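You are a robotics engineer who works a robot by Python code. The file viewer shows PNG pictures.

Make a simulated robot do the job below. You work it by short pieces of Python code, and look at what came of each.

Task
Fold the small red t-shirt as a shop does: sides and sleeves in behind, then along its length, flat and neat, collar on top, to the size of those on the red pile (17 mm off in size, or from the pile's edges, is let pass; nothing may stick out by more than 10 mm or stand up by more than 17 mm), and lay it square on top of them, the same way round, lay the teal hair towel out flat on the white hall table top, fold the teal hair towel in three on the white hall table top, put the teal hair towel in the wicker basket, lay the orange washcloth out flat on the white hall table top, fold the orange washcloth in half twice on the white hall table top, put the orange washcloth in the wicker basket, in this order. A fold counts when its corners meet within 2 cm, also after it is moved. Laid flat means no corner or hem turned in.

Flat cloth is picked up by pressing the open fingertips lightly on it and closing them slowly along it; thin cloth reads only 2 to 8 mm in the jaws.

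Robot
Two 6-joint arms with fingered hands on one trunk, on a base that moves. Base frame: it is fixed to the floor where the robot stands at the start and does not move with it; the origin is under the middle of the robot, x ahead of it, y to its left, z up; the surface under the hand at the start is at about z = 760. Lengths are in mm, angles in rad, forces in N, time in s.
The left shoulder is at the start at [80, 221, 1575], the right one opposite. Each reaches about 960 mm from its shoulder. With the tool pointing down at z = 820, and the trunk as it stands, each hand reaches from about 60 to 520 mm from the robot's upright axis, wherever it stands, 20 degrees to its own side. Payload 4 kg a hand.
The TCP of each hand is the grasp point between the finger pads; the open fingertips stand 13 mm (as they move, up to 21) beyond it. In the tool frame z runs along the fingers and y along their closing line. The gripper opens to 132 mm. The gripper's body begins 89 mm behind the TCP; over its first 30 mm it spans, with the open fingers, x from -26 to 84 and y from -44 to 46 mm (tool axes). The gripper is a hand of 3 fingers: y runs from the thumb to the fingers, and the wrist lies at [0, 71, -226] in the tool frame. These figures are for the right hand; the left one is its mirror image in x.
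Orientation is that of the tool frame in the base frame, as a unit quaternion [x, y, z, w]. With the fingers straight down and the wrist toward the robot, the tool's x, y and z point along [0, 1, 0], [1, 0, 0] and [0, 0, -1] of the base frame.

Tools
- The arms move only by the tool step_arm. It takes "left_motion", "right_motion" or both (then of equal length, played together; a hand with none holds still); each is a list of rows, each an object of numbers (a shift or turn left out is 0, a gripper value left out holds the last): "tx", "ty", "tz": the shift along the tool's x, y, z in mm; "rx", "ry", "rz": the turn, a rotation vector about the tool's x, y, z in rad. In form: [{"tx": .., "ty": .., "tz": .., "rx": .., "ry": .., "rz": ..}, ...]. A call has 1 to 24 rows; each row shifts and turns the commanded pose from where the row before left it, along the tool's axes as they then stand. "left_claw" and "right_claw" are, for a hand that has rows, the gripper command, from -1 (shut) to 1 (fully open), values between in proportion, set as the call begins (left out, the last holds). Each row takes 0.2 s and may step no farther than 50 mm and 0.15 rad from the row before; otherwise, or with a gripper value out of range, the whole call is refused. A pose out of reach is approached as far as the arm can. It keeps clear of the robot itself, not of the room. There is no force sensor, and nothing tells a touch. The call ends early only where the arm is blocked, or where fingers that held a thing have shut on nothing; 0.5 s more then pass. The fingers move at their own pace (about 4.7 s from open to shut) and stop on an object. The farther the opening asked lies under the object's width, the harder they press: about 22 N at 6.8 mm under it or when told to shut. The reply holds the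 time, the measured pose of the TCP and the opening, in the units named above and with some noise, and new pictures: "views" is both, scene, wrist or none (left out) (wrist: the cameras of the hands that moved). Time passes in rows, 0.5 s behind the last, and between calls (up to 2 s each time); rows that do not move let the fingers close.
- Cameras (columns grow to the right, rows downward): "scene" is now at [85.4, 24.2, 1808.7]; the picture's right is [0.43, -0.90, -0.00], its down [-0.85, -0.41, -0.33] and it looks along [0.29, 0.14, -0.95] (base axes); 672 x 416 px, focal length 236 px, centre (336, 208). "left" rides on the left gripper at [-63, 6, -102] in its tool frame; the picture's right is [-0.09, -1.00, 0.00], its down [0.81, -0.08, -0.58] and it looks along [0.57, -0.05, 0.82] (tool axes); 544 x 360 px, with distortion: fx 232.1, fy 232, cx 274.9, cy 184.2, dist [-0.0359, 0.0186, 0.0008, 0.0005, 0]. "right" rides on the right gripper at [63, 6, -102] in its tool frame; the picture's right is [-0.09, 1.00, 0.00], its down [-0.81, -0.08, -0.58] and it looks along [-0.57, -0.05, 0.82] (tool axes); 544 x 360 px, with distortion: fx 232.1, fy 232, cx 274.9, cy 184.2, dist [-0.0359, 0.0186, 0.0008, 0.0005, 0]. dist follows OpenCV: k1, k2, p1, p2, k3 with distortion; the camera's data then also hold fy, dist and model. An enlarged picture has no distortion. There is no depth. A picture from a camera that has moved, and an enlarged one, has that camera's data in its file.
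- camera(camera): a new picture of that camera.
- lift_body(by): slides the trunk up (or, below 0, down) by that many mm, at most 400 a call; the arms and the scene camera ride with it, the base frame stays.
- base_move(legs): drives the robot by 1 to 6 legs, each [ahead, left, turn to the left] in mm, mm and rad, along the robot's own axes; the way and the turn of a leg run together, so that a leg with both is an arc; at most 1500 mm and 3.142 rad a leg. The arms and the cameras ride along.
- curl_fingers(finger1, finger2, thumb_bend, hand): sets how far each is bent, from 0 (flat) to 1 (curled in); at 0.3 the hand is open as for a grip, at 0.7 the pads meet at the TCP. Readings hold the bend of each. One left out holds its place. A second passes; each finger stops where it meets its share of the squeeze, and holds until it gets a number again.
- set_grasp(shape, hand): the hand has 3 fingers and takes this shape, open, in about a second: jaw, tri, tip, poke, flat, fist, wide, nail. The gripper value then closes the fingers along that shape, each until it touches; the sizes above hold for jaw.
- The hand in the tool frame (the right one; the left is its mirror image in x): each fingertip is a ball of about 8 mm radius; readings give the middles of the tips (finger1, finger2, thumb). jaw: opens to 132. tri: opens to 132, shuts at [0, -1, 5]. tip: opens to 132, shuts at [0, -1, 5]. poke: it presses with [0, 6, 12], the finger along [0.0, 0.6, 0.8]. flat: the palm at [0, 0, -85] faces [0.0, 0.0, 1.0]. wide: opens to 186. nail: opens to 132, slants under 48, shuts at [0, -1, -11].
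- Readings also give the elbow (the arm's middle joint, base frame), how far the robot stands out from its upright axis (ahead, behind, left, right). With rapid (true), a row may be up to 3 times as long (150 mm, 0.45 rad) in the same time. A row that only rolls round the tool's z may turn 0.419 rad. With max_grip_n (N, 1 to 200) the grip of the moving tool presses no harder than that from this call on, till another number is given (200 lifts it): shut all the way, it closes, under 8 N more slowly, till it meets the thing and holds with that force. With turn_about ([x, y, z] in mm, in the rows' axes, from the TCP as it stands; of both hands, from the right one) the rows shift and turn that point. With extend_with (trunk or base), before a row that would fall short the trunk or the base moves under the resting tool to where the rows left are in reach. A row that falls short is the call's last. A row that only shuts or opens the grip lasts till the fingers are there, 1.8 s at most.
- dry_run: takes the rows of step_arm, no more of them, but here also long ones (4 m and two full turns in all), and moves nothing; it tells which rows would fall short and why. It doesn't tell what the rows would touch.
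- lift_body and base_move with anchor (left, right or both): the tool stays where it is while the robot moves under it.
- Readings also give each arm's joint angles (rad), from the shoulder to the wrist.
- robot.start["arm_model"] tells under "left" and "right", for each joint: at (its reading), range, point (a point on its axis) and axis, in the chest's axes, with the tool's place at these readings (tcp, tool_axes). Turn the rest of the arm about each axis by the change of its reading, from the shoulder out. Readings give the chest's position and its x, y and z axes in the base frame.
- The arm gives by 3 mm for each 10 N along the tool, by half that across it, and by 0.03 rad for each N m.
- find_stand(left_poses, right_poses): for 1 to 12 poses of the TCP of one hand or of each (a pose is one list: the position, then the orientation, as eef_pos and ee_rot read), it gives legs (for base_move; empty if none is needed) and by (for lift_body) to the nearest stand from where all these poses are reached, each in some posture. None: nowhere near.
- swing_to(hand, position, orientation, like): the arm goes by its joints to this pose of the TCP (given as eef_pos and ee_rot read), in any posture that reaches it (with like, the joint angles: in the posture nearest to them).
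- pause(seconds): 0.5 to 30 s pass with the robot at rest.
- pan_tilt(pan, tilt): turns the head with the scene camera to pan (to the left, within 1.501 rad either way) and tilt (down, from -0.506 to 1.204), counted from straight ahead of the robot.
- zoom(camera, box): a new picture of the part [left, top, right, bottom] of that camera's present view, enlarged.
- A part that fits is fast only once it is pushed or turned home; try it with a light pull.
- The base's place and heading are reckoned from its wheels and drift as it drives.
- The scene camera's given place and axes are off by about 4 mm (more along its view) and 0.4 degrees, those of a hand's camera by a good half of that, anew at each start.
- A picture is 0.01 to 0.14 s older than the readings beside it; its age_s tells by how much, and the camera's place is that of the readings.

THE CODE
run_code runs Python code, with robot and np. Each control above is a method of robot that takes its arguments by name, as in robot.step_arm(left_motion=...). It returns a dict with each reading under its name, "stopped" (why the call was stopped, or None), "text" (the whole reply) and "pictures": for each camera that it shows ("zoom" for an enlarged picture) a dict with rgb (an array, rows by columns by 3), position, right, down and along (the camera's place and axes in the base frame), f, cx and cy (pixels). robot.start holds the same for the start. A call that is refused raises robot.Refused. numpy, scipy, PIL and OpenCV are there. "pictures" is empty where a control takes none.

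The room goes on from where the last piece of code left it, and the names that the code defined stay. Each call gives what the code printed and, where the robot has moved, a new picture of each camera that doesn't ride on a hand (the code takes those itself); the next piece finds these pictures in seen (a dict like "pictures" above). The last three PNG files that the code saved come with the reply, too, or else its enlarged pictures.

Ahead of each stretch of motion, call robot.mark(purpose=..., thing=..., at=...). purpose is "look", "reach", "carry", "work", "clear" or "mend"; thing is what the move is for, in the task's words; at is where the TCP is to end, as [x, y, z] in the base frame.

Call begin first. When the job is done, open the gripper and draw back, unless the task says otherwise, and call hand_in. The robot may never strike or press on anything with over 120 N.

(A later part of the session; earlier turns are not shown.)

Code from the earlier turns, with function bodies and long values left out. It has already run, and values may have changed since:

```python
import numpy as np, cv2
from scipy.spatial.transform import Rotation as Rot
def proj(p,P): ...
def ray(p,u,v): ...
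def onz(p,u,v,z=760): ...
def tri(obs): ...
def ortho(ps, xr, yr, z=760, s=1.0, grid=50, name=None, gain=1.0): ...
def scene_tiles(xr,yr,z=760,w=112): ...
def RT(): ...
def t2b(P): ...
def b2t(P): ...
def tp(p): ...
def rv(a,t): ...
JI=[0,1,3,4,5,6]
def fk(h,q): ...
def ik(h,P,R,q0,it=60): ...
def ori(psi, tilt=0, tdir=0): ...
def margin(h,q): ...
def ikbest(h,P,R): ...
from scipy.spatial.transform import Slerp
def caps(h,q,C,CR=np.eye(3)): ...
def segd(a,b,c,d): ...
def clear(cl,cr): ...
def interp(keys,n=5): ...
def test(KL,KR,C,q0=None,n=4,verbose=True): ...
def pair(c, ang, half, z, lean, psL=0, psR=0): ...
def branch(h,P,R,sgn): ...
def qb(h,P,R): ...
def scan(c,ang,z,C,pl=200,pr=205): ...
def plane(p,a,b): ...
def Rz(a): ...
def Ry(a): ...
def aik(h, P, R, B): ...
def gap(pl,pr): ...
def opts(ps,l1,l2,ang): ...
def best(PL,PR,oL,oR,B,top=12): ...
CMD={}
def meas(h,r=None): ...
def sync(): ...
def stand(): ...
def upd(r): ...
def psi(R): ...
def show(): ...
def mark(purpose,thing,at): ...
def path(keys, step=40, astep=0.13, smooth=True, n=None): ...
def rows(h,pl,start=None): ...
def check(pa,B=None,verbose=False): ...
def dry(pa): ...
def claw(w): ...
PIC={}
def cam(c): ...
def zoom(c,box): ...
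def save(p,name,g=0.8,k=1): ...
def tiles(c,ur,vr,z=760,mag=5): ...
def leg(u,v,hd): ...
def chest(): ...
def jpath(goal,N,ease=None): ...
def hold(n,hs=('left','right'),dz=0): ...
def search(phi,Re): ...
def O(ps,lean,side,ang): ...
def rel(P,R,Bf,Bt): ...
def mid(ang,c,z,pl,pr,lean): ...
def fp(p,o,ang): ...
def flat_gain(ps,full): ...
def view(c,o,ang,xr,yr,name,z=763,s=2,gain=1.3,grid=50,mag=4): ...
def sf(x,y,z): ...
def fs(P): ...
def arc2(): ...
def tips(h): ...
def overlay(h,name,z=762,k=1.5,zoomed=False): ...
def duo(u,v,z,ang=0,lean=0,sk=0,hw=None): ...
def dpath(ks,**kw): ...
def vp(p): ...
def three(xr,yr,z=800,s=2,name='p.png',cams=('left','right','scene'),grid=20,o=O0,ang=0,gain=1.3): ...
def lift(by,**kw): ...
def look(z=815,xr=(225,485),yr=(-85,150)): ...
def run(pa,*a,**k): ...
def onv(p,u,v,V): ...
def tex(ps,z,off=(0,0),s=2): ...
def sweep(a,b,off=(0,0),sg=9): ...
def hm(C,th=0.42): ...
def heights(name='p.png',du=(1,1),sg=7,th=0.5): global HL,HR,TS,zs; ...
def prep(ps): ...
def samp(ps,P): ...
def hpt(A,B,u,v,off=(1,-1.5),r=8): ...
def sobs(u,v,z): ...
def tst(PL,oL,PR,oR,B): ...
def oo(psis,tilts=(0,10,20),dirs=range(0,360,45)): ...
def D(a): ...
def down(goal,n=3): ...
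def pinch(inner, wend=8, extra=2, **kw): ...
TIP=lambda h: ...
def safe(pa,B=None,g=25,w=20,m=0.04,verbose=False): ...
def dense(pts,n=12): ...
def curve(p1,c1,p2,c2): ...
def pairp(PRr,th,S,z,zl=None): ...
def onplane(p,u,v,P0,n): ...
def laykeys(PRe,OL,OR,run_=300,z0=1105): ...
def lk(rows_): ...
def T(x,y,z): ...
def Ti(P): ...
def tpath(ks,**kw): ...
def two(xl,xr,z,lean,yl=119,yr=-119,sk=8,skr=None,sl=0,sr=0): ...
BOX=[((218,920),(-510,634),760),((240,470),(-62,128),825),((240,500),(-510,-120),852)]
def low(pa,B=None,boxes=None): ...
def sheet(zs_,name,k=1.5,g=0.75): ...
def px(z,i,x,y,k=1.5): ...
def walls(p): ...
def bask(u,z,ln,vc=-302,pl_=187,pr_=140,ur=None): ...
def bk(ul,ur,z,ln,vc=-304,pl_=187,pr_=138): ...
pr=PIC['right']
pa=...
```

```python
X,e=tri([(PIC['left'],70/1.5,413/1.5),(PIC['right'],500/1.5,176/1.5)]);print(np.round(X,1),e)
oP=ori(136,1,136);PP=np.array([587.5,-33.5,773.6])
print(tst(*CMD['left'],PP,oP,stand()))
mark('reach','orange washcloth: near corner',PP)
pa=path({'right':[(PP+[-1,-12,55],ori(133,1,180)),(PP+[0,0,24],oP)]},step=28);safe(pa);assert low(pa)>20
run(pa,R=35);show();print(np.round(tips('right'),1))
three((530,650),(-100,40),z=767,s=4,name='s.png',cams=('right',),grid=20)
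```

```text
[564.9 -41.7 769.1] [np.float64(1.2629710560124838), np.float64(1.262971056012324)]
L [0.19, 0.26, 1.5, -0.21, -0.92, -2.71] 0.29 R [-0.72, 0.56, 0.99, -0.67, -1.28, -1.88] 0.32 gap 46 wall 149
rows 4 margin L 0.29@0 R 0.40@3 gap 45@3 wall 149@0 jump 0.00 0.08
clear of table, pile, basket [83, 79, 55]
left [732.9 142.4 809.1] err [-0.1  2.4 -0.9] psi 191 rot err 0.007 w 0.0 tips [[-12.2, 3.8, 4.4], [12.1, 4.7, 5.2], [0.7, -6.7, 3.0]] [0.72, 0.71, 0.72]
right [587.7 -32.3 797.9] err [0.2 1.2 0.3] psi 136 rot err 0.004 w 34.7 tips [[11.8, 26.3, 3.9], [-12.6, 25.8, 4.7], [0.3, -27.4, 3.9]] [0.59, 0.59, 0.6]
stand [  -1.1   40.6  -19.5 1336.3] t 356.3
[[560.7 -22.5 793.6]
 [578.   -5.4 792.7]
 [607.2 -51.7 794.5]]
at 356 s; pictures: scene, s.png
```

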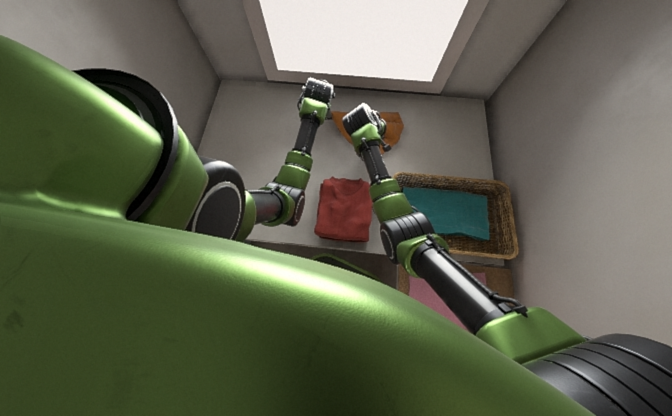

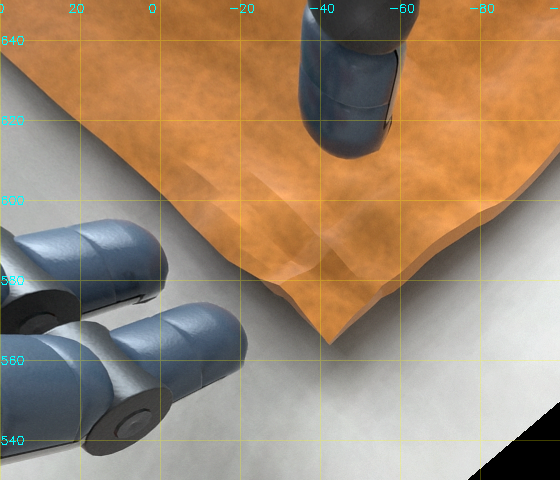

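```python
PP=PP-2*D(136)
down({'right':(PP,oP)},2);print(np.round(tips('right'),1))
pinch({'right':-1},wend=4);show()
sheet([zoom('right',[175,100,355,220]),cam('right')],'p.png')
print(np.linalg.norm(CMD['left'][0]-CMD['right'][0]))
```

```text
[[562.7 -23.4 771.5]
 [580.   -6.3 770.7]
 [607.7 -51.6 771.9]]
left [732.9 142.3 809.2] err [-0.1  2.3 -0.8] psi 191 rot err 0.007 w 0.0 tips [[-12.2, 3.8, 4.4], [12.1, 4.7, 5.2], [0.7, -6.7, 3.0]] [0.72, 0.71, 0.72]
right [601.5 -43.6 776.6] err [1.5 2.  3. ] psi 136 rot err 0.004 w 0.0 tips [[12.3, 5.1, 5.9], [-12.3, 5.2, 6.3], [0.2, -9.7, 4.1]] [0.71, 0.7, 0.7]
stand [  -1.1   40.6  -19.5 1336.3] t 359.4
231.18637480650494
at 359 s; pictures: scene, p.png
```

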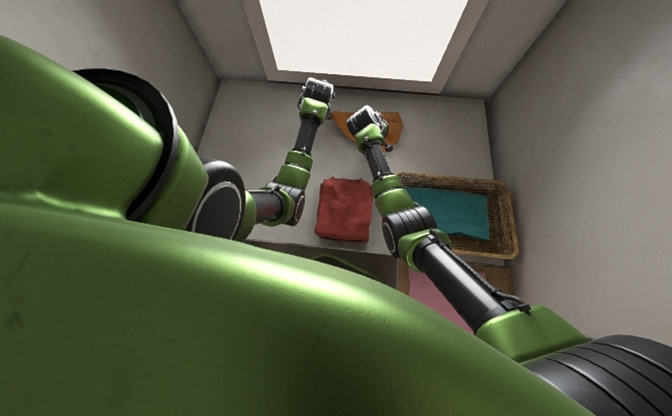

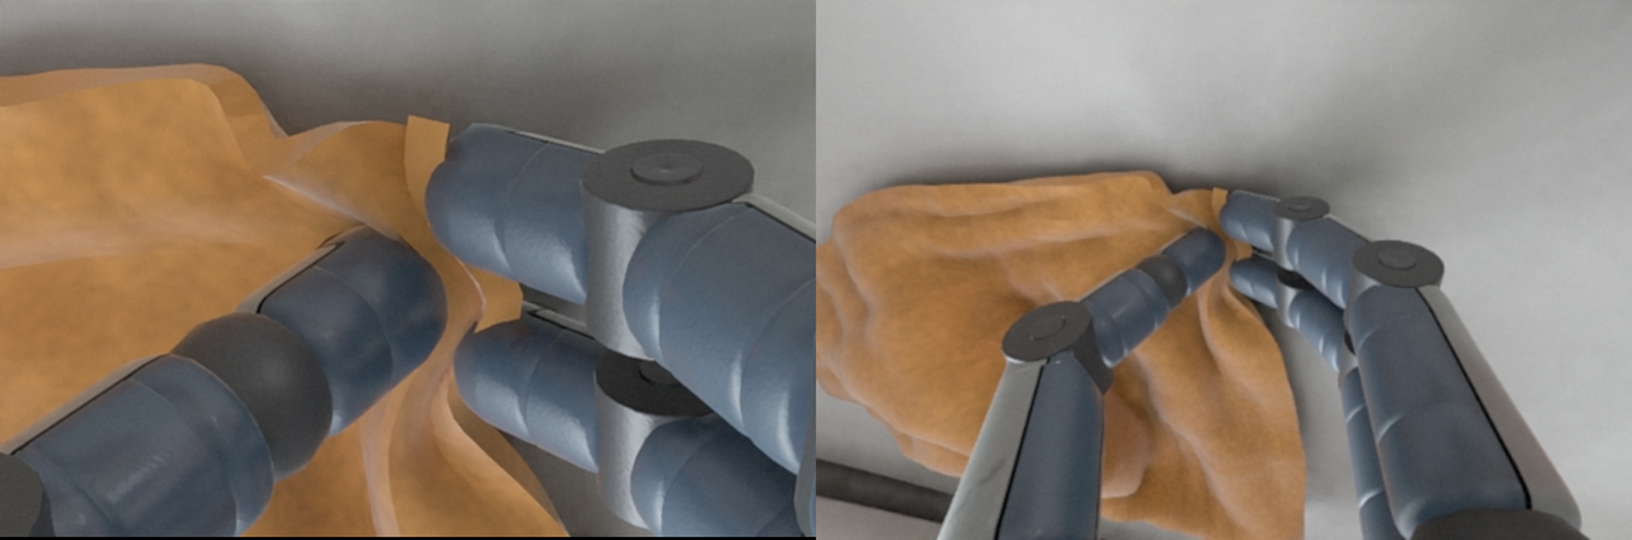

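```python
SA=8;SO=np.array([300.,335.]);Bw=(0,235,8,1446);B0=stand()
KW=dict(yl=112,yr=-112,sk=10,skr=10)
g=two(275,275,1000,-15,**KW);gl,gr=[rel(*x,Bw,B0) for x in g];print(gl[0],gr[0],g[0][0],g[1][0])
mark('work','orange washcloth: lift by two corners',gr[0]+[0,0,110])
c0=(CMD['left'][0]+CMD['right'][0])/2;c1=(gl[0]+gr[0])/2;a0=54;a1=90+B0[2];ks={'left':[],'right':[]}
for t,z,S in((0.03,815,226),(0.3,900,224),(0.65,965,224),(1,1000,224)):
    c=c0+(c1-c0)*t;c[2]=z;a=a0+(a1-a0)*t
    for h,s,g_ in(('left',1,gl),('right',-1,gr)):
        ks[h].append((c+s*S/2*D(a)+[0,0,s*10*(t<.1)],Slerp([0,1],Rot.from_matrix([CMD[h][1],g_[1]]))(t).as_matrix()))
pa=path(ks,step=28);safe(pa);assert low(pa)>20
run(pa);lift(120);show()
sheet([cam('left'),cam('right'),zoom('scene',[290,70,470,200])],'p.png',k=1.3)
```

```text
[ 607.8    4.1 1000. ] [ 532.9 -207.  1000. ] [ 556.7  484.2 1000. ] [ 587.9  262.4 1000. ]
rows 11 margin L 0.13@10 R 0.32@10 gap 54@0 wall 152@0 jump 0.07 0.12
clear of table, pile, basket [107, 91, 240, 87, 91, 55]
left [ 607.3    5.9 1118.8] err [-0.5  1.8 -0.2] psi 171 rot err 0.005 w 0.0 tips [[-12.2, 3.8, 4.4], [12.1, 4.7, 5.2], [0.7, -6.7, 3.0]] [0.72, 0.71, 0.72]
right [ 532.8 -205.2 1120. ] err [-0.1  1.8  1. ] psi 150 rot err 0.006 w 0.0 tips [[11.5, 5.3, 4.6], [-12.3, 5.6, 5.5], [0.0, -8.6, 4.8]] [0.71, 0.71, 0.7]
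stand [  -1.1   40.6  -19.5 1455.3] t 365.2
at 367 s; pictures: scene, p.png
```

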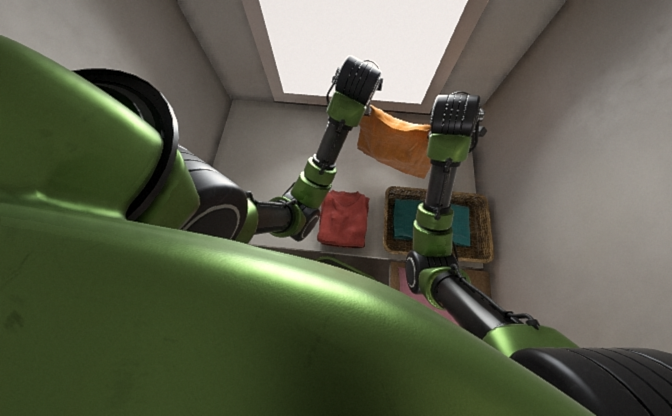

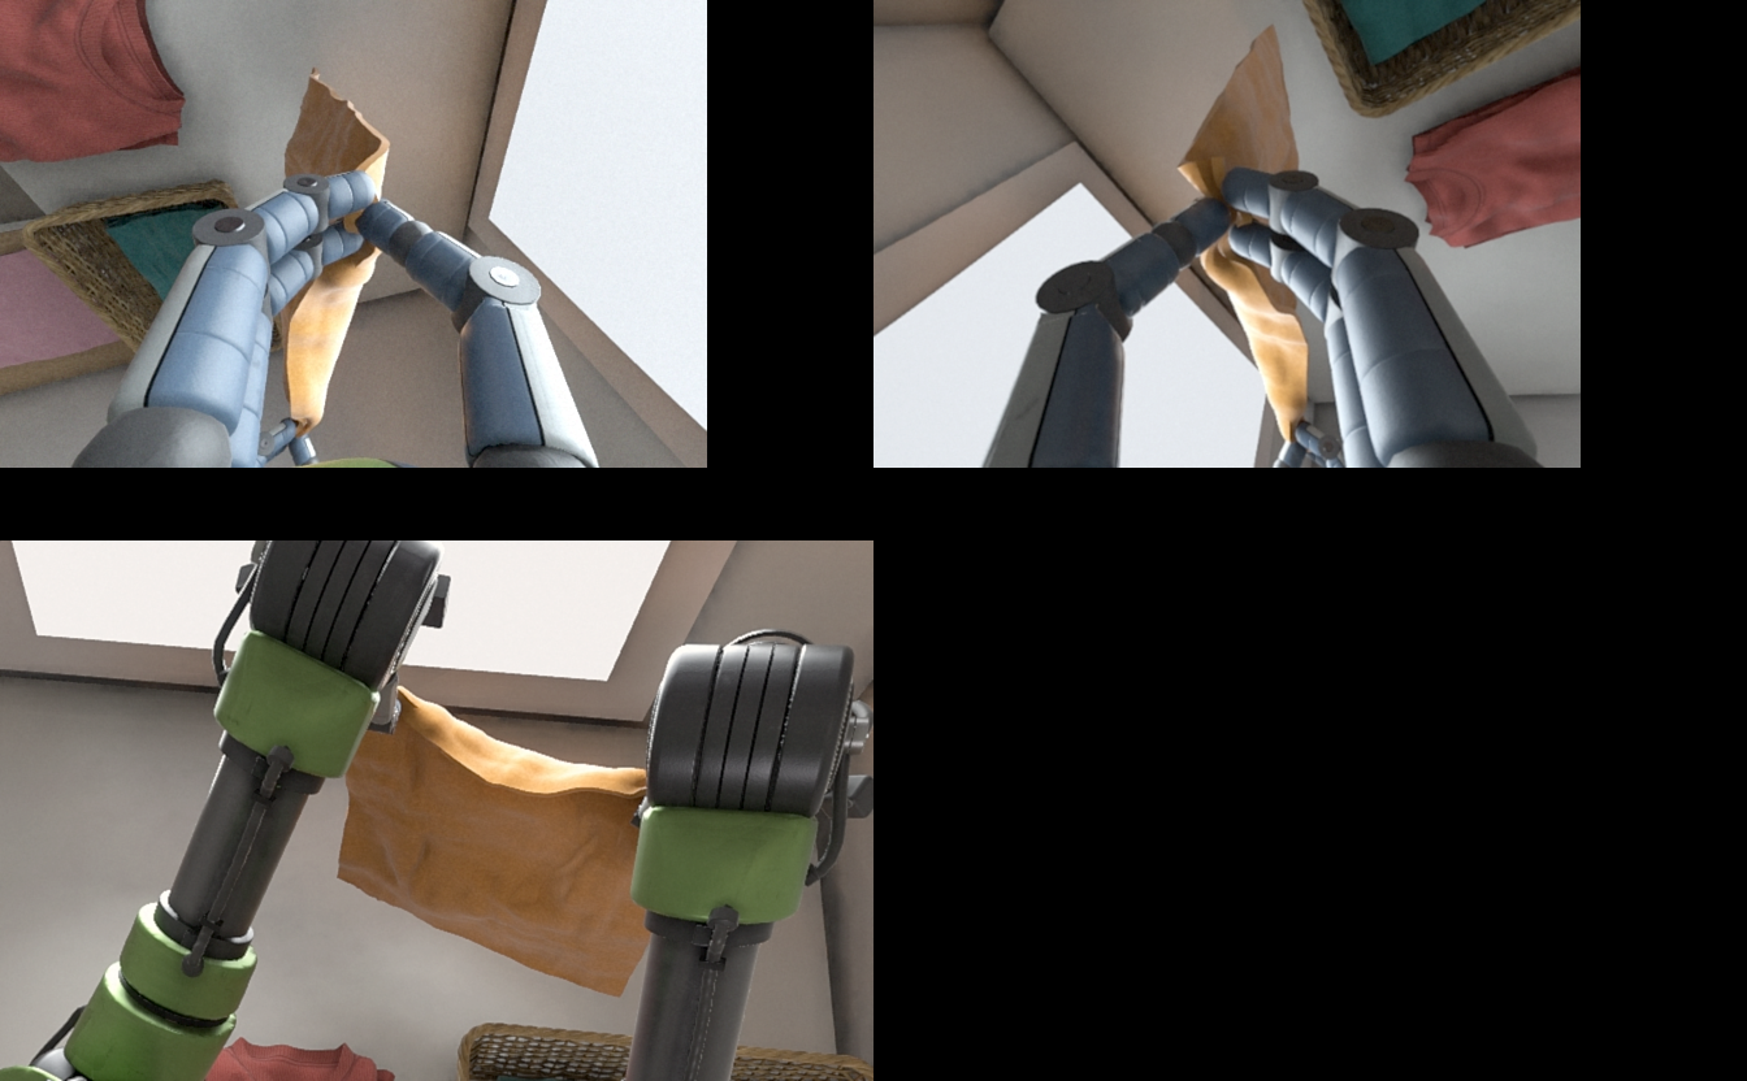

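```python
zb=zoom('scene',[290,70,470,200]);a=PIC['left'];b=PIC['right']
XL,e1=tri([(a,314/1.3,72/1.3),(zb,338/1.3,(878-540.8)/1.3)]);XR,e2=tri([(b,(1273-873.6)/1.3,27/1.3),(zb,622/1.3,(997-540.8)/1.3)])
print(np.round(XL),np.round(XR),e1,e2,np.linalg.norm(XL-XR))
assert min(XL[2],XR[2])>835
mark('carry','orange washcloth: to the free left part of the table',[588,262,1120])
upd(robot.base_move(legs=[leg(0,235,8)]));sync();show()
```

```text
[627.  12. 852.] [ 525. -261.  856.] [np.float64(0.12464035083662477), np.float64(0.12464035083662331)] [np.float64(1.0069665279543616), np.float64(1.0069665279543214)] 291.49585721533913
left [ 555.2  485.3 1119.3] err [0. 0. 0.] psi 199 rot err 0.000 w 0.0 tips [[-12.2, 3.8, 4.4], [12.1, 4.7, 5.2], [-0.2, -5.8, 3.3]] [0.72, 0.71, 0.72]
right [ 586.7  263.8 1121.3] err [0. 0. 0.] psi 178 rot err 0.000 w 0.0 tips [[11.5, 5.3, 4.6], [-12.3, 5.6, 5.5], [0.0, -8.6, 4.8]] [0.71, 0.71, 0.7]
stand [  -1.5  234.     7.8 1455.4] t 372.1
at 373 s; pictures: scene, 2405_zoom.png
```

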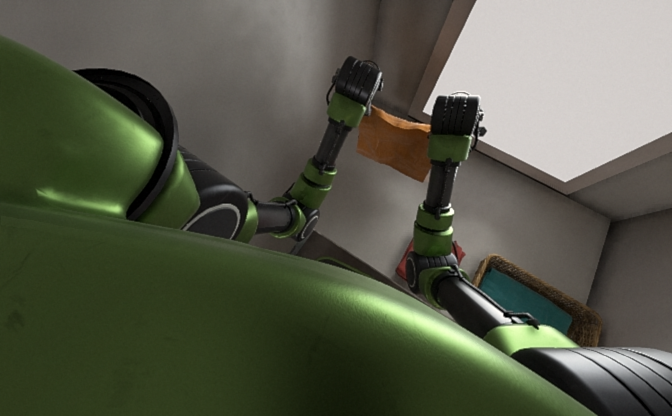

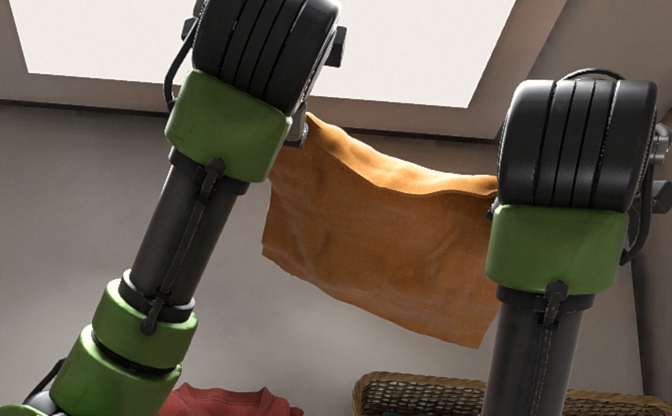

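```python
mark('work','orange washcloth: lay out flat',T(12,-116,790))
lift(-75)
print(Ti(CMD['left'][0]),Ti(CMD['right'][0]))
Ka=dict(yl=122,yr=-116,sk=10,skr=10);Kb=dict(yl=130,yr=-118,sk=10,skr=8)
pa=tpath([(268,268,1025,-15,Ka),(225,225,985,-15,Kb),(130,130,895,-13,Kb),(45,45,818,-10,Kb),(10,10,792,-10,Kb)],step=27);safe(pa);assert low(pa)>20
run(pa);show()
sheet([cam('left'),cam('right')],'p.png')
view('scene',SO,SA,(-60,340),(-200,200),'t.png',z=764,s=2,gain=1.6,grid=50,mag=5)
```

```text
[ 273.6  113.3 1044.1] [ 274.  -110.4 1046.1]
rows 14 margin L 0.12@0 R 0.35@0 gap 115@0 wall 87@2 jump 0.10 0.10
clear of table, pile, basket [77, 299, 530, 77, 48, 180]
left [291.8 464.4 792.7] err [-0.  -0.8  0.7] psi 198 rot err 0.006 w 0.0 tips [[-12.2, 3.8, 4.4], [12.1, 4.7, 5.2], [-0.2, -5.8, 3.3]] [0.72, 0.71, 0.72]
right [325.7 218.9 791.7] err [-0.7 -0.7 -0.3] psi 180 rot err 0.003 w 0.0 tips [[11.5, 5.3, 4.6], [-12.3, 5.6, 5.5], [0.0, -8.6, 4.8]] [0.71, 0.71, 0.7]
stand [  -1.6  233.8    7.7 1380.2] t 379.6
at 380 s; pictures: scene, p.png, t.png
```

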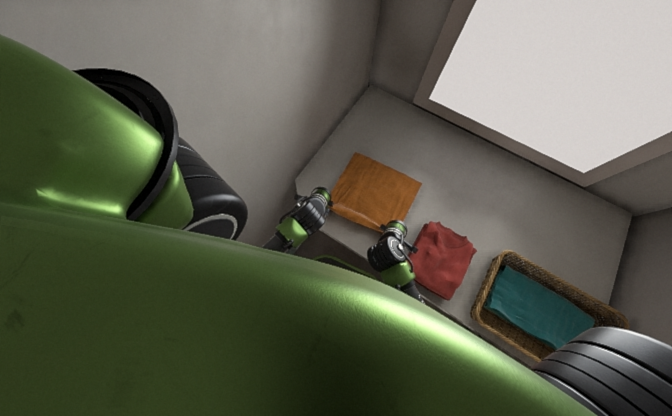

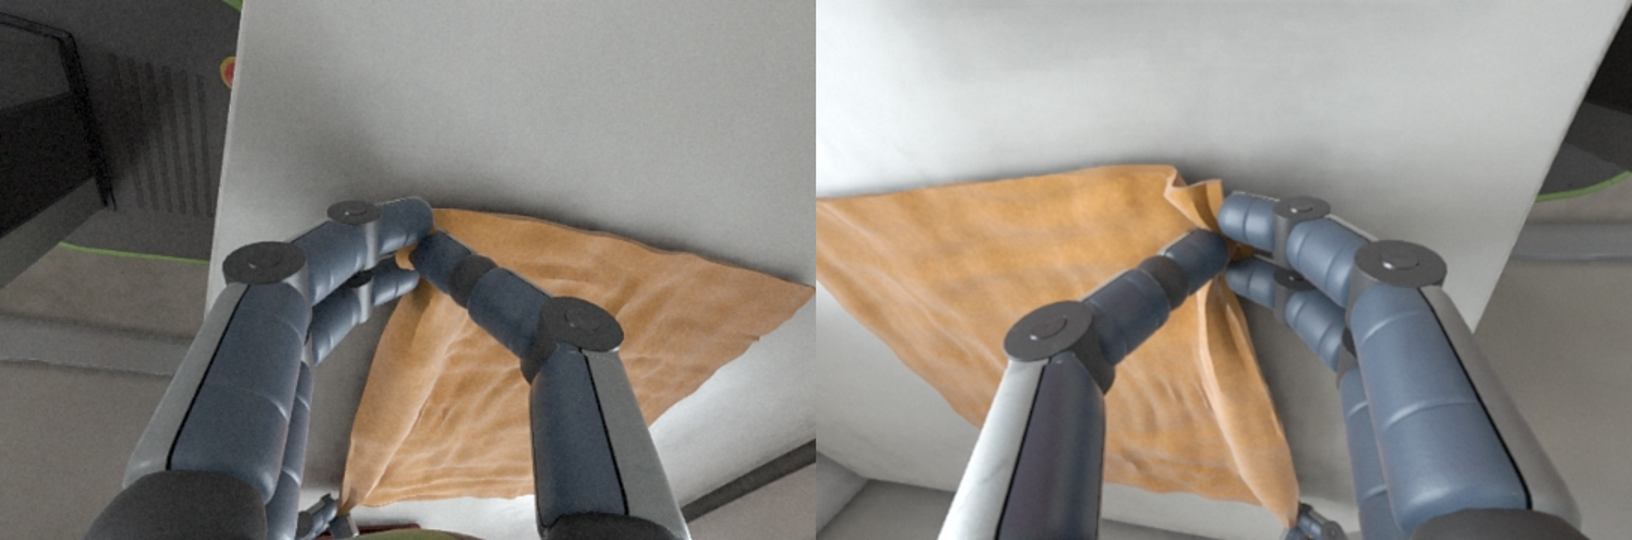

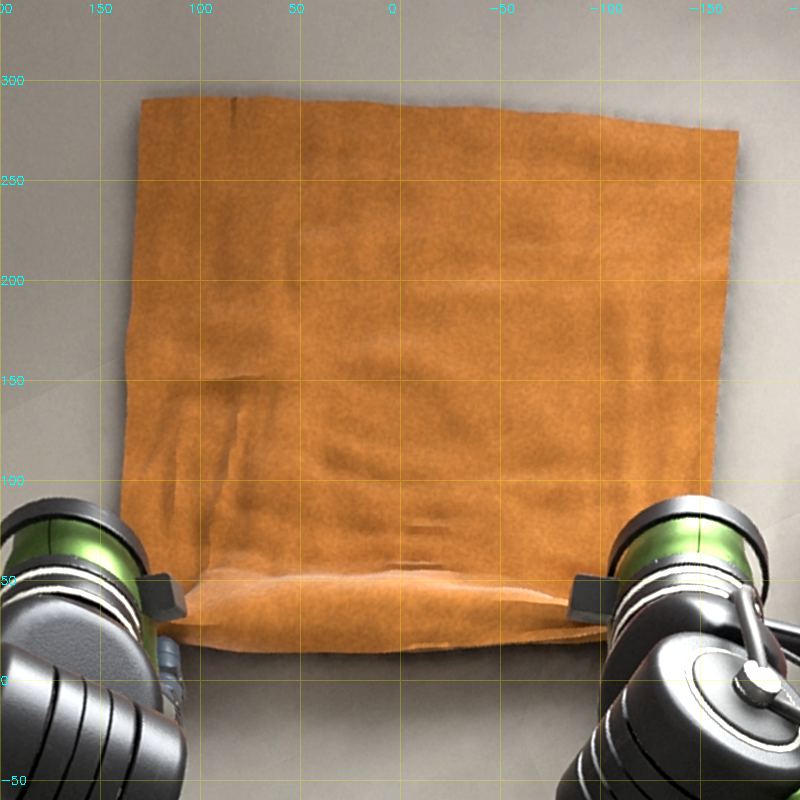

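```python
Kc=dict(yl=138,yr=-123,sk=10,skr=8)
pa=tpath([(3,-2,785,-10,Kc)],n=2);safe(pa);run(pa)
mark('clear','orange washcloth',T(-8,-123,792))
pa=tpath([(-3,-8,792,-10,Kc)],n=7);run(pa,L=36,R=36);show()
sheet([cam('left'),cam('right')],'p.png')
three((-60,340),(-200,200),z=764,s=1.3,name='t.png',o=SO,ang=SA,grid=50,gain=1.4)
```

```text
rows 2 margin L 0.40@0 R 0.51@0 gap 132@0 wall 98@0 jump 0.02 0.02
left [277.7 470.6 792.4] err [-0.1 -0.6  0.4] psi 198 rot err 0.003 w 36.4 tips [[-12.8, 25.9, 4.7], [12.1, 26.1, 5.0], [-0.4, -27.0, 4.6]] [0.59, 0.59, 0.59]
right [308.6 211.2 791.7] err [-0.6 -0.9 -0.3] psi 180 rot err 0.003 w 36.4 tips [[11.9, 25.6, 4.7], [-12.0, 25.8, 4.9], [-0.2, -28.2, 3.5]] [0.59, 0.59, 0.59]
stand [  -1.6  233.8    7.7 1380.2] t 382.4
at 382 s; pictures: scene, p.png, t.png
```

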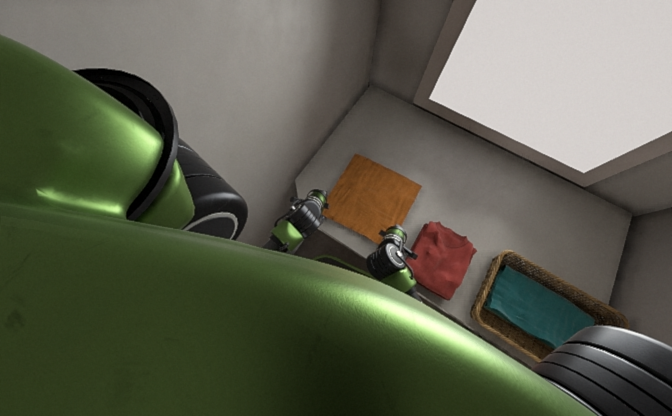

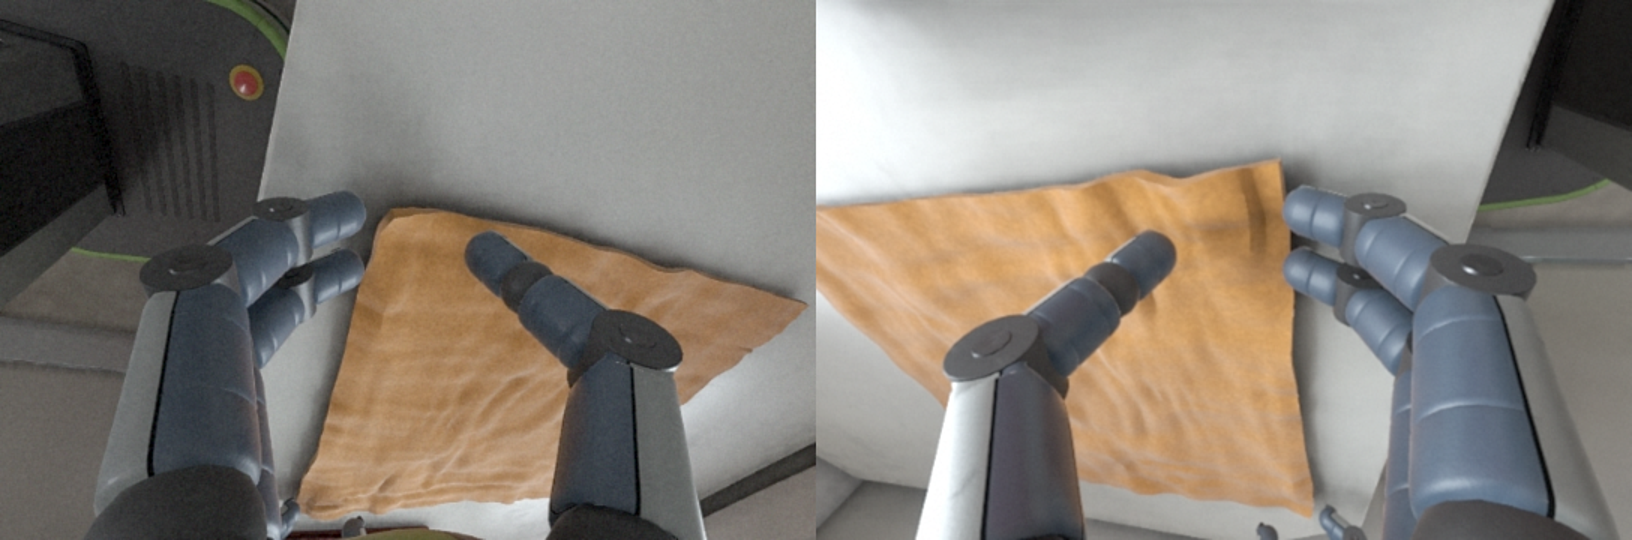

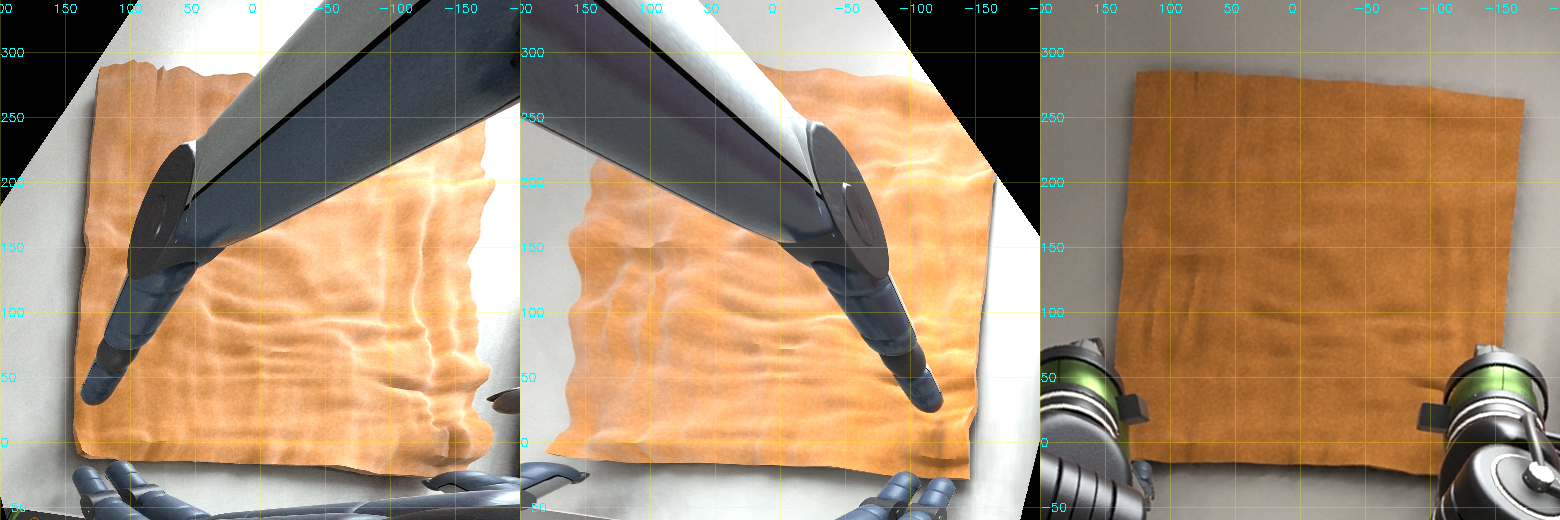

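```python
Z1=zoom('left',[220,110,320,176]);Z2=zoom('right',[290,310,365,360]);Z3=zoom('right',[240,85,340,151]);Z4=zoom('left',[175,310,250,360])
sheet([Z1,Z2,Z3,Z4],'p.png',g=0.9)
```

```text
at 382 s; pictures: p.png
```

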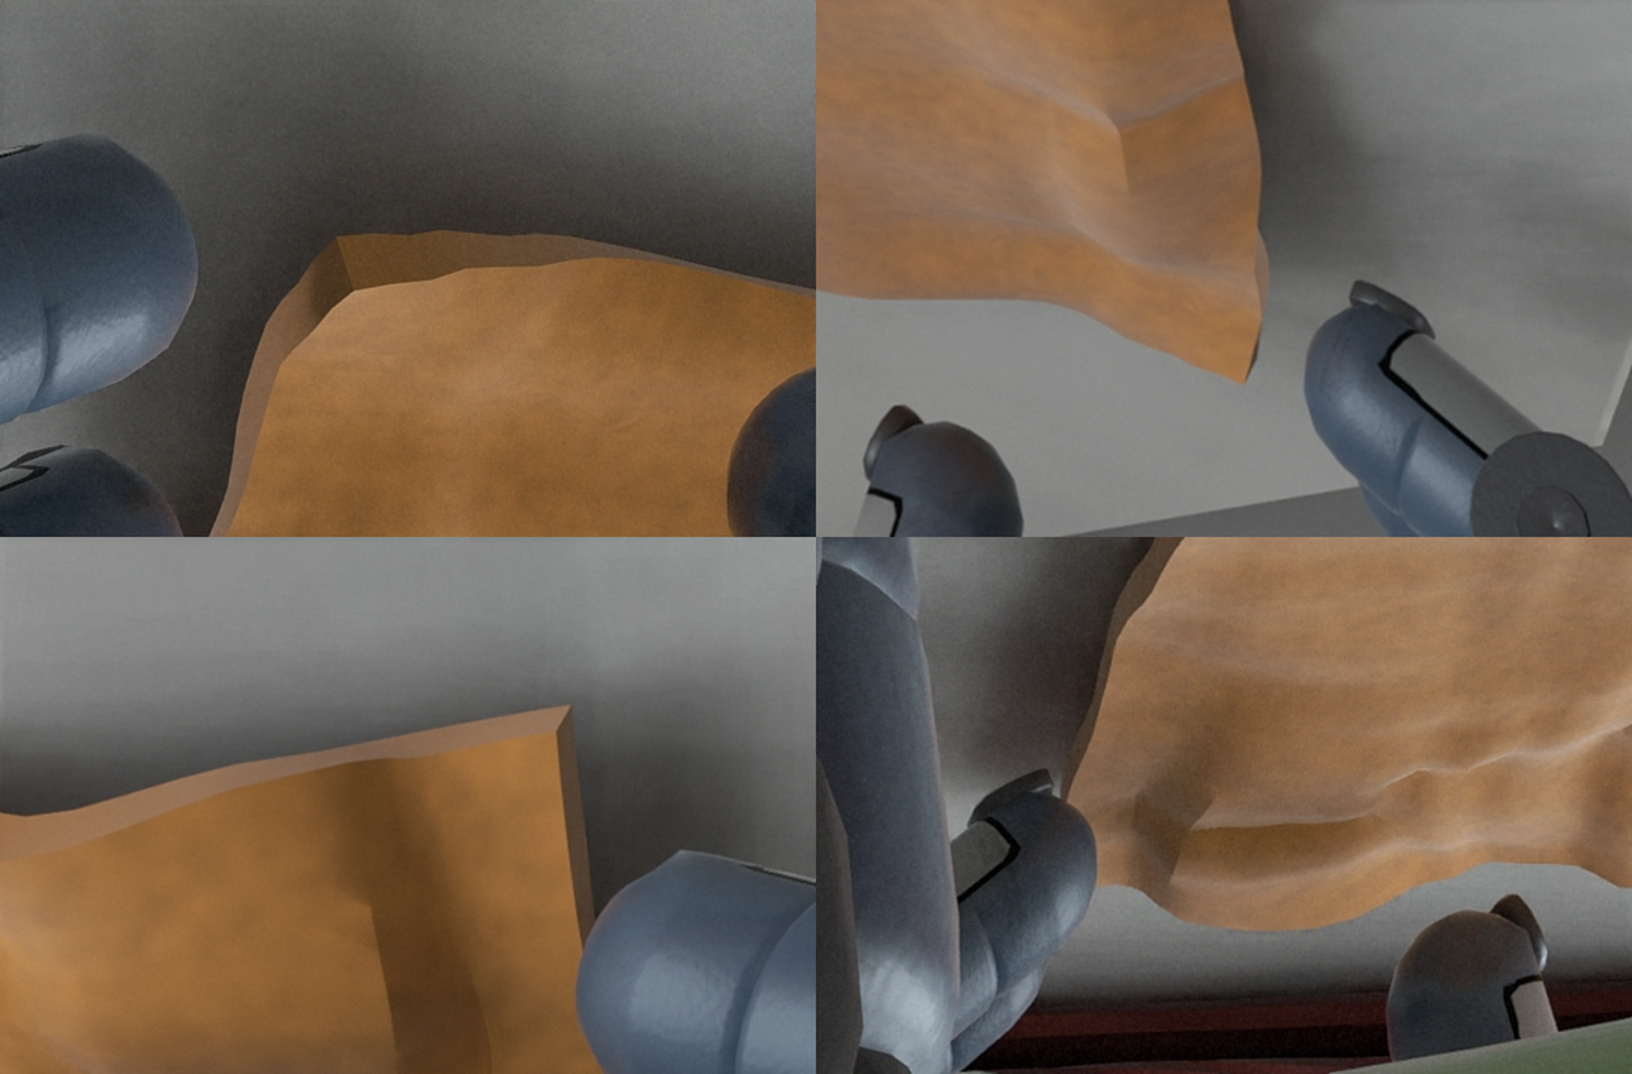

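```python
SO0,SA0=SO.copy(),SA
cs={k:T(*v,764) for k,v in dict(NL=(-9,146),NR=(-28,-145),FL=(285,126),FR=(264,-172)).items()}
SO=(cs['NL']+cs['NR'])[:2]/2;SA=8-4.3
print(SO,{k:np.round(Ti(v)).tolist() for k,v in cs.items()})
def K(yl,yr,**k): return dict(yl=yl,yr=yr,sk=10,skr=6,**k)
for cz in(1380,1440):
  B=(*stand()[:3],cz)
  for ln in(-45,-35,-25):
    ks=[(280,280,774,0),(255,255,797,0),(205,205,850,-10),(148,148,885,ln*.5),(90,90,852,ln*.8),(28,28,790,ln),(20,20,800,ln)]
    pb={h:[two(*k,**K(125,-125))[i] for k in ks] for i,h in enumerate(('left','right'))};print(cz,ln,end=' ');check(pb,B);low(pb,B)
    print(np.round(aik('right',pb['right'][-1][0],pb['right'][-1][1][None],B)[2][0][[6,13]]).tolist())
  # second fold by the right hand
  for ps in(95,105):
    pk=[(T(60,135,776),ori(SA+ps,0,0)),(T(60,120,797),ori(SA+ps,3,SA-90)),(T(60,0,885),ori(SA+ps,22,SA-90)),(T(60,-118,795),ori(SA+ps,42,SA-90))]
    q,m,p=aik('right',np.array([a for a,b in pk]),np.array([b for a,b in pk]),B);print('fold2',ps,np.round(m,2).tolist(),np.round(q[:,JI],2).tolist());low({'right':pk},B)
```

```text
[281.6 332.9] {'NL': [-1.0, 146.0, 764.0], 'NR': [1.0, -146.0, 764.0], 'FL': [293.0, 148.0, 764.0], 'FR': [295.0, -151.0, 764.0]}
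1380 -45 rows 7 margin L 0.15@1 R 0.39@6 gap 130@1 wall -19@6 jump 0.94 0.56
clear of table, pile, basket [51, 286, 525, 51, 9, 152]
[[113.0, -118.0, 1032.0], [100.0, 203.0, 910.0]]
1380 -35 rows 7 margin L 0.15@1 R 0.41@3 gap 130@1 wall 27@6 jump 1.08 0.47
clear of table, pile, basket [60, 288, 525, 60, 22, 166]
[[95.0, -126.0, 1035.0], [122.0, 205.0, 944.0]]
1380 -25 rows 7 margin L 0.15@1 R 0.41@3 gap 130@1 wall 63@6 jump 0.71 0.45
clear of table, pile, basket [60, 291, 526, 60, 32, 180]
[[72.0, -123.0, 1035.0], [150.0, 207.0, 975.0]]
fold2 95 [-0.04, -0.11, -0.18, 0.41] [[-1.04, 0.53, 0.93, -0.38, -2.04, -0.62], [-1.02, 0.43, 1.16, -0.39, -2.11, -0.68], [-0.77, 0.02, 2.0, -0.31, -2.19, -0.96], [-0.24, -0.33, 2.0, 0.02, -1.6, -1.32]]
clear of table, pile, basket [59, 9, 192]
fold2 105 [0.01, -0.05, -0.09, 0.53] [[-1.06, 0.5, 0.97, -0.47, -2.0, -0.78], [-1.04, 0.4, 1.2, -0.48, -2.06, -0.85], [-0.79, -0.01, 2.02, -0.37, -2.1, -1.11], [-0.25, -0.37, 2.02, -0.0, -1.48, -1.45]]
clear of table, pile, basket [59, 9, 189]
1440 -45 rows 7 margin L 0.19@1 R 0.39@6 gap 130@1 wall -2@6 jump 1.19 0.58
clear of table, pile, basket [51, 286, 525, 51, 9, 197]
[[112.0, -94.0, 1083.0], [100.0, 203.0, 910.0]]
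1440 -35 rows 7 margin L 0.19@1 R 0.52@6 gap 130@1 wall 37@6 jump 1.08 0.51
clear of table, pile, basket [60, 288, 525, 60, 22, 208]
[[96.0, -107.0, 1087.0], [122.0, 205.0, 944.0]]
1440 -25 rows 7 margin L 0.19@1 R 0.55@1 gap 130@1 wall 69@6 jump 0.89 0.45
clear of table, pile, basket [60, 291, 526, 60, 32, 221]
[[76.0, -109.0, 1090.0], [150.0, 207.0, 975.0]]
fold2 95 [0.03, 0.08, -0.01, 0.58] [[-1.04, 0.64, 0.55, -0.35, -1.79, -0.52], [-1.02, 0.47, 0.92, -0.36, -1.93, -0.6], [-0.77, -0.02, 1.86, -0.28, -2.02, -0.9], [-0.24, -0.32, 1.81, 0.02, -1.43, -1.33]]
clear of table, pile, basket [59, 9, 213]
fold2 105 [0.07, 0.13, 0.07, 0.7] [[-1.06, 0.59, 0.63, -0.44, -1.77, -0.67], [-1.04, 0.44, 0.96, -0.44, -1.88, -0.75], [-0.79, -0.05, 1.89, -0.34, -1.93, -1.04], [-0.25, -0.35, 1.83, -0.0, -1.31, -1.45]]
clear of table, pile, basket [59, 9, 213]
at 382 s; pictures: none, as the robot has not moved
```

```python
for cz in(1380,1440,1480):
  B=(*stand()[:3],cz)
  for ps,bk_ in((265,0),(255,0),(255,10)):
    Rb=rv([0,1,0],-np.radians(bk_))
    pk=[(T(60,-135,776),Rb@ori(SA+ps,0,0)),(T(60,-120,797),Rb@ori(SA+ps,3,SA+90)),(T(60,0,885),Rb@ori(SA+ps,22,SA+90)),(T(60,118,795),Rb@ori(SA+ps,42,SA+90))]
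    q,m,p=aik('left',np.array([a for a,b in pk]),np.array([b for a,b in pk]),B);print(cz,ps,bk_,np.round(m,2).tolist(),np.round(q[:,JI],2).tolist(),np.round(walls(p)).tolist());low({'left':pk},B)
```

```text
1380 265 0 [-0.1, -0.12, -0.06, 0.37] [[-0.97, 0.17, 1.46, -0.54, -2.1, -0.92], [-0.93, 0.11, 1.6, -0.53, -2.12, -0.99], [-0.49, -0.16, 2.18, -0.35, -2.07, -1.39], [0.18, -0.26, 1.94, 0.05, -1.63, -1.89]] [143.0, 143.0, 123.0, 57.0]
clear of table, pile, basket [59, 44, 242]
1380 255 0 [-0.02, -0.03, 0.05, 0.48] [[-0.99, 0.14, 1.49, -0.6, -2.03, -1.08], [-0.95, 0.09, 1.63, -0.59, -2.04, -1.14], [-0.5, -0.19, 2.2, -0.37, -1.96, -1.51], [0.2, -0.29, 1.96, 0.09, -1.52, -2.04]] [143.0, 143.0, 118.0, 57.0]
clear of table, pile, basket [59, 44, 244]
1380 255 10 [0.03, 0.03, 0.22, 0.56] [[-1.06, 0.08, 1.56, -0.69, -1.97, -0.95], [-1.02, 0.02, 1.7, -0.68, -1.98, -1.01], [-0.56, -0.3, 2.28, -0.42, -1.78, -1.41], [0.25, -0.38, 2.01, 0.17, -1.32, -2.11]] [143.0, 143.0, 100.0, 57.0]
clear of table, pile, basket [58, 44, 241]
1440 265 0 [0.06, 0.04, 0.11, 0.55] [[-0.97, 0.19, 1.25, -0.49, -1.94, -0.82], [-0.93, 0.12, 1.41, -0.49, -1.97, -0.89], [-0.49, -0.2, 2.04, -0.33, -1.9, -1.32], [0.18, -0.25, 1.75, 0.05, -1.46, -1.89]] [143.0, 143.0, 118.0, 57.0]
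clear of table, pile, basket [59, 44, 242]
1440 255 0 [0.13, 0.11, 0.22, 0.66] [[-0.99, 0.17, 1.28, -0.56, -1.87, -0.97], [-0.95, 0.09, 1.45, -0.55, -1.89, -1.03], [-0.5, -0.23, 2.06, -0.35, -1.78, -1.45], [0.2, -0.28, 1.77, 0.1, -1.35, -2.05]] [143.0, 143.0, 113.0, 57.0]
clear of table, pile, basket [59, 44, 244]
1440 255 10 [0.18, 0.17, 0.4, 0.75] [[-1.06, 0.1, 1.35, -0.65, -1.83, -0.83], [-1.02, 0.02, 1.51, -0.64, -1.84, -0.9], [-0.56, -0.34, 2.13, -0.41, -1.61, -1.33], [0.25, -0.36, 1.82, 0.18, -1.15, -2.14]] [143.0, 143.0, 94.0, 57.0]
clear of table, pile, basket [58, 44, 241]
1480 265 0 [0.18, 0.15, 0.22, 0.66] [[-0.97, 0.23, 1.07, -0.47, -1.82, -0.76], [-0.93, 0.14, 1.27, -0.47, -1.86, -0.83], [-0.49, -0.21, 1.93, -0.31, -1.79, -1.28], [0.18, -0.22, 1.61, 0.05, -1.35, -1.9]] [143.0, 143.0, 116.0, 57.0]
clear of table, pile, basket [59, 44, 242]
1480 255 0 [0.25, 0.22, 0.33, 0.77] [[-0.99, 0.2, 1.11, -0.55, -1.76, -0.9], [-0.95, 0.12, 1.3, -0.54, -1.79, -0.97], [-0.5, -0.24, 1.95, -0.34, -1.67, -1.41], [0.2, -0.25, 1.63, 0.1, -1.24, -2.06]] [143.0, 143.0, 111.0, 57.0]
clear of table, pile, basket [59, 44, 244]
1480 255 10 [0.28, 0.27, 0.5, 0.82] [[-1.06, 0.13, 1.19, -0.63, -1.73, -0.75], [-1.02, 0.05, 1.37, -0.63, -1.74, -0.82], [-0.56, -0.34, 2.01, -0.41, -1.5, -1.29], [0.25, -0.33, 1.67, 0.19, -1.04, -2.16]] [143.0, 143.0, 93.0, 57.0]
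clear of table, pile, basket [58, 44, 241]
at 382 s; pictures: none, as the robot has not moved
```

```python
import inspect
show()
```

```text
left [277.7 470.6 792.4] err [-0.1 -0.6  0.4] psi 198 rot err 0.003 w 36.4 tips [[-12.8, 25.9, 4.7], [12.1, 26.1, 5.0], [-0.4, -27.0, 4.6]] [0.59, 0.59, 0.59]
right [308.6 211.2 791.7] err [-0.6 -0.9 -0.3] psi 180 rot err 0.003 w 36.4 tips [[11.9, 25.6, 4.7], [-12.0, 25.8, 4.9], [-0.2, -28.2, 3.5]] [0.59, 0.59, 0.59]
stand [  -1.6  233.8    7.7 1380.2] t 382.4
at 382 s; pictures: none, as the robot has not moved
```

```python
p=cam('scene');save(p,'s.png',1.2,2)
view('scene',SO,SA,(-60,360),(-220,220),'v.png',z=763,s=2,grid=50)
print(BOX)
```

```text
[((218, 920), (-510, 634), 760), ((240, 470), (-62, 128), 825), ((240, 500), (-510, -120), 852)]
at 382 s; pictures: s.png, v.png
```

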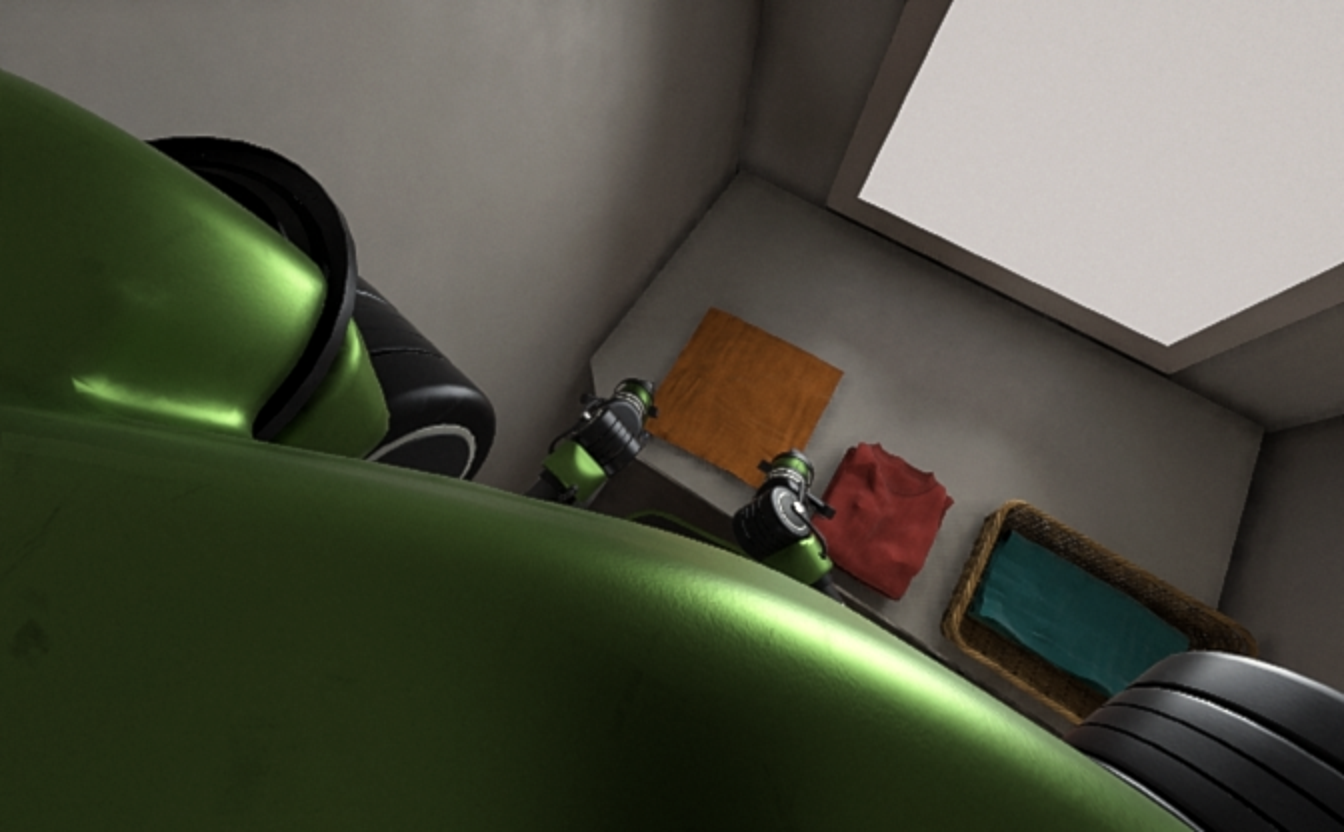

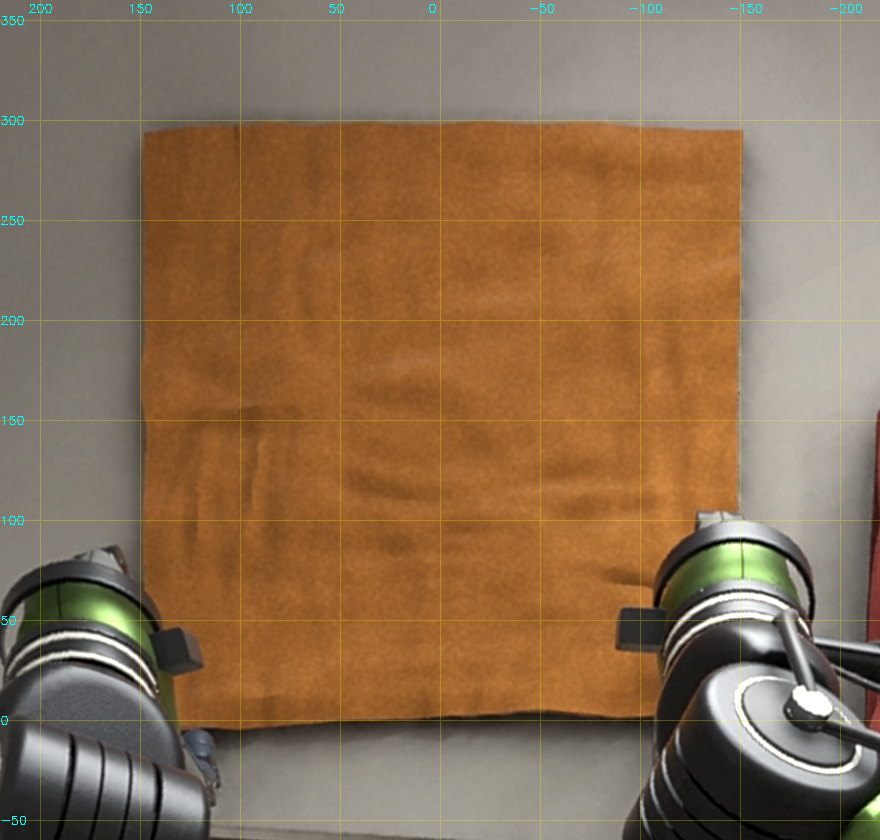

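```python
k=K(125,-127)
pa=tpath([(60,70,822,-8,K(128,-124)),(200,205,825,-3,k),(279,280,797,0,k)],step=40)
safe(pa);low(pa)
mark('reach','orange washcloth',T(280,0,797))
run(pa);show()
three((200,360),(-200,200),z=763,s=2,cams=('left','right'),o=SO,ang=SA,name='p.png')
sheet([cam('left'),cam('right')],'w.png')
p=cam('scene');view('scene',SO,SA,(-60,360),(-220,220),'v.png',z=763,s=2,grid=50)
```

```text
rows 8 margin L 0.15@6 R 0.45@7 gap 132@2 wall 101@7 jump 0.16 0.15
clear of table, pile, basket [83, 306, 541, 83, 67, 178]
left [551.6 474.6 797.8] err [-0.4 -1.   0.8] psi 193 rot err 0.007 w 36.4 tips [[-12.8, 25.9, 4.7], [12.1, 26.1, 5.0], [-0.4, -27.0, 4.6]] [0.59, 0.59, 0.59]
right [568.5 222.9 796.4] err [-0.7 -1.3 -0.6] psi 178 rot err 0.005 w 36.4 tips [[11.9, 25.6, 4.7], [-12.0, 25.8, 4.9], [-0.2, -28.2, 3.5]] [0.59, 0.59, 0.59]
stand [  -1.6  233.8    7.7 1380.2] t 384.7
at 385 s; pictures: scene, p.png, w.png, v.png
```

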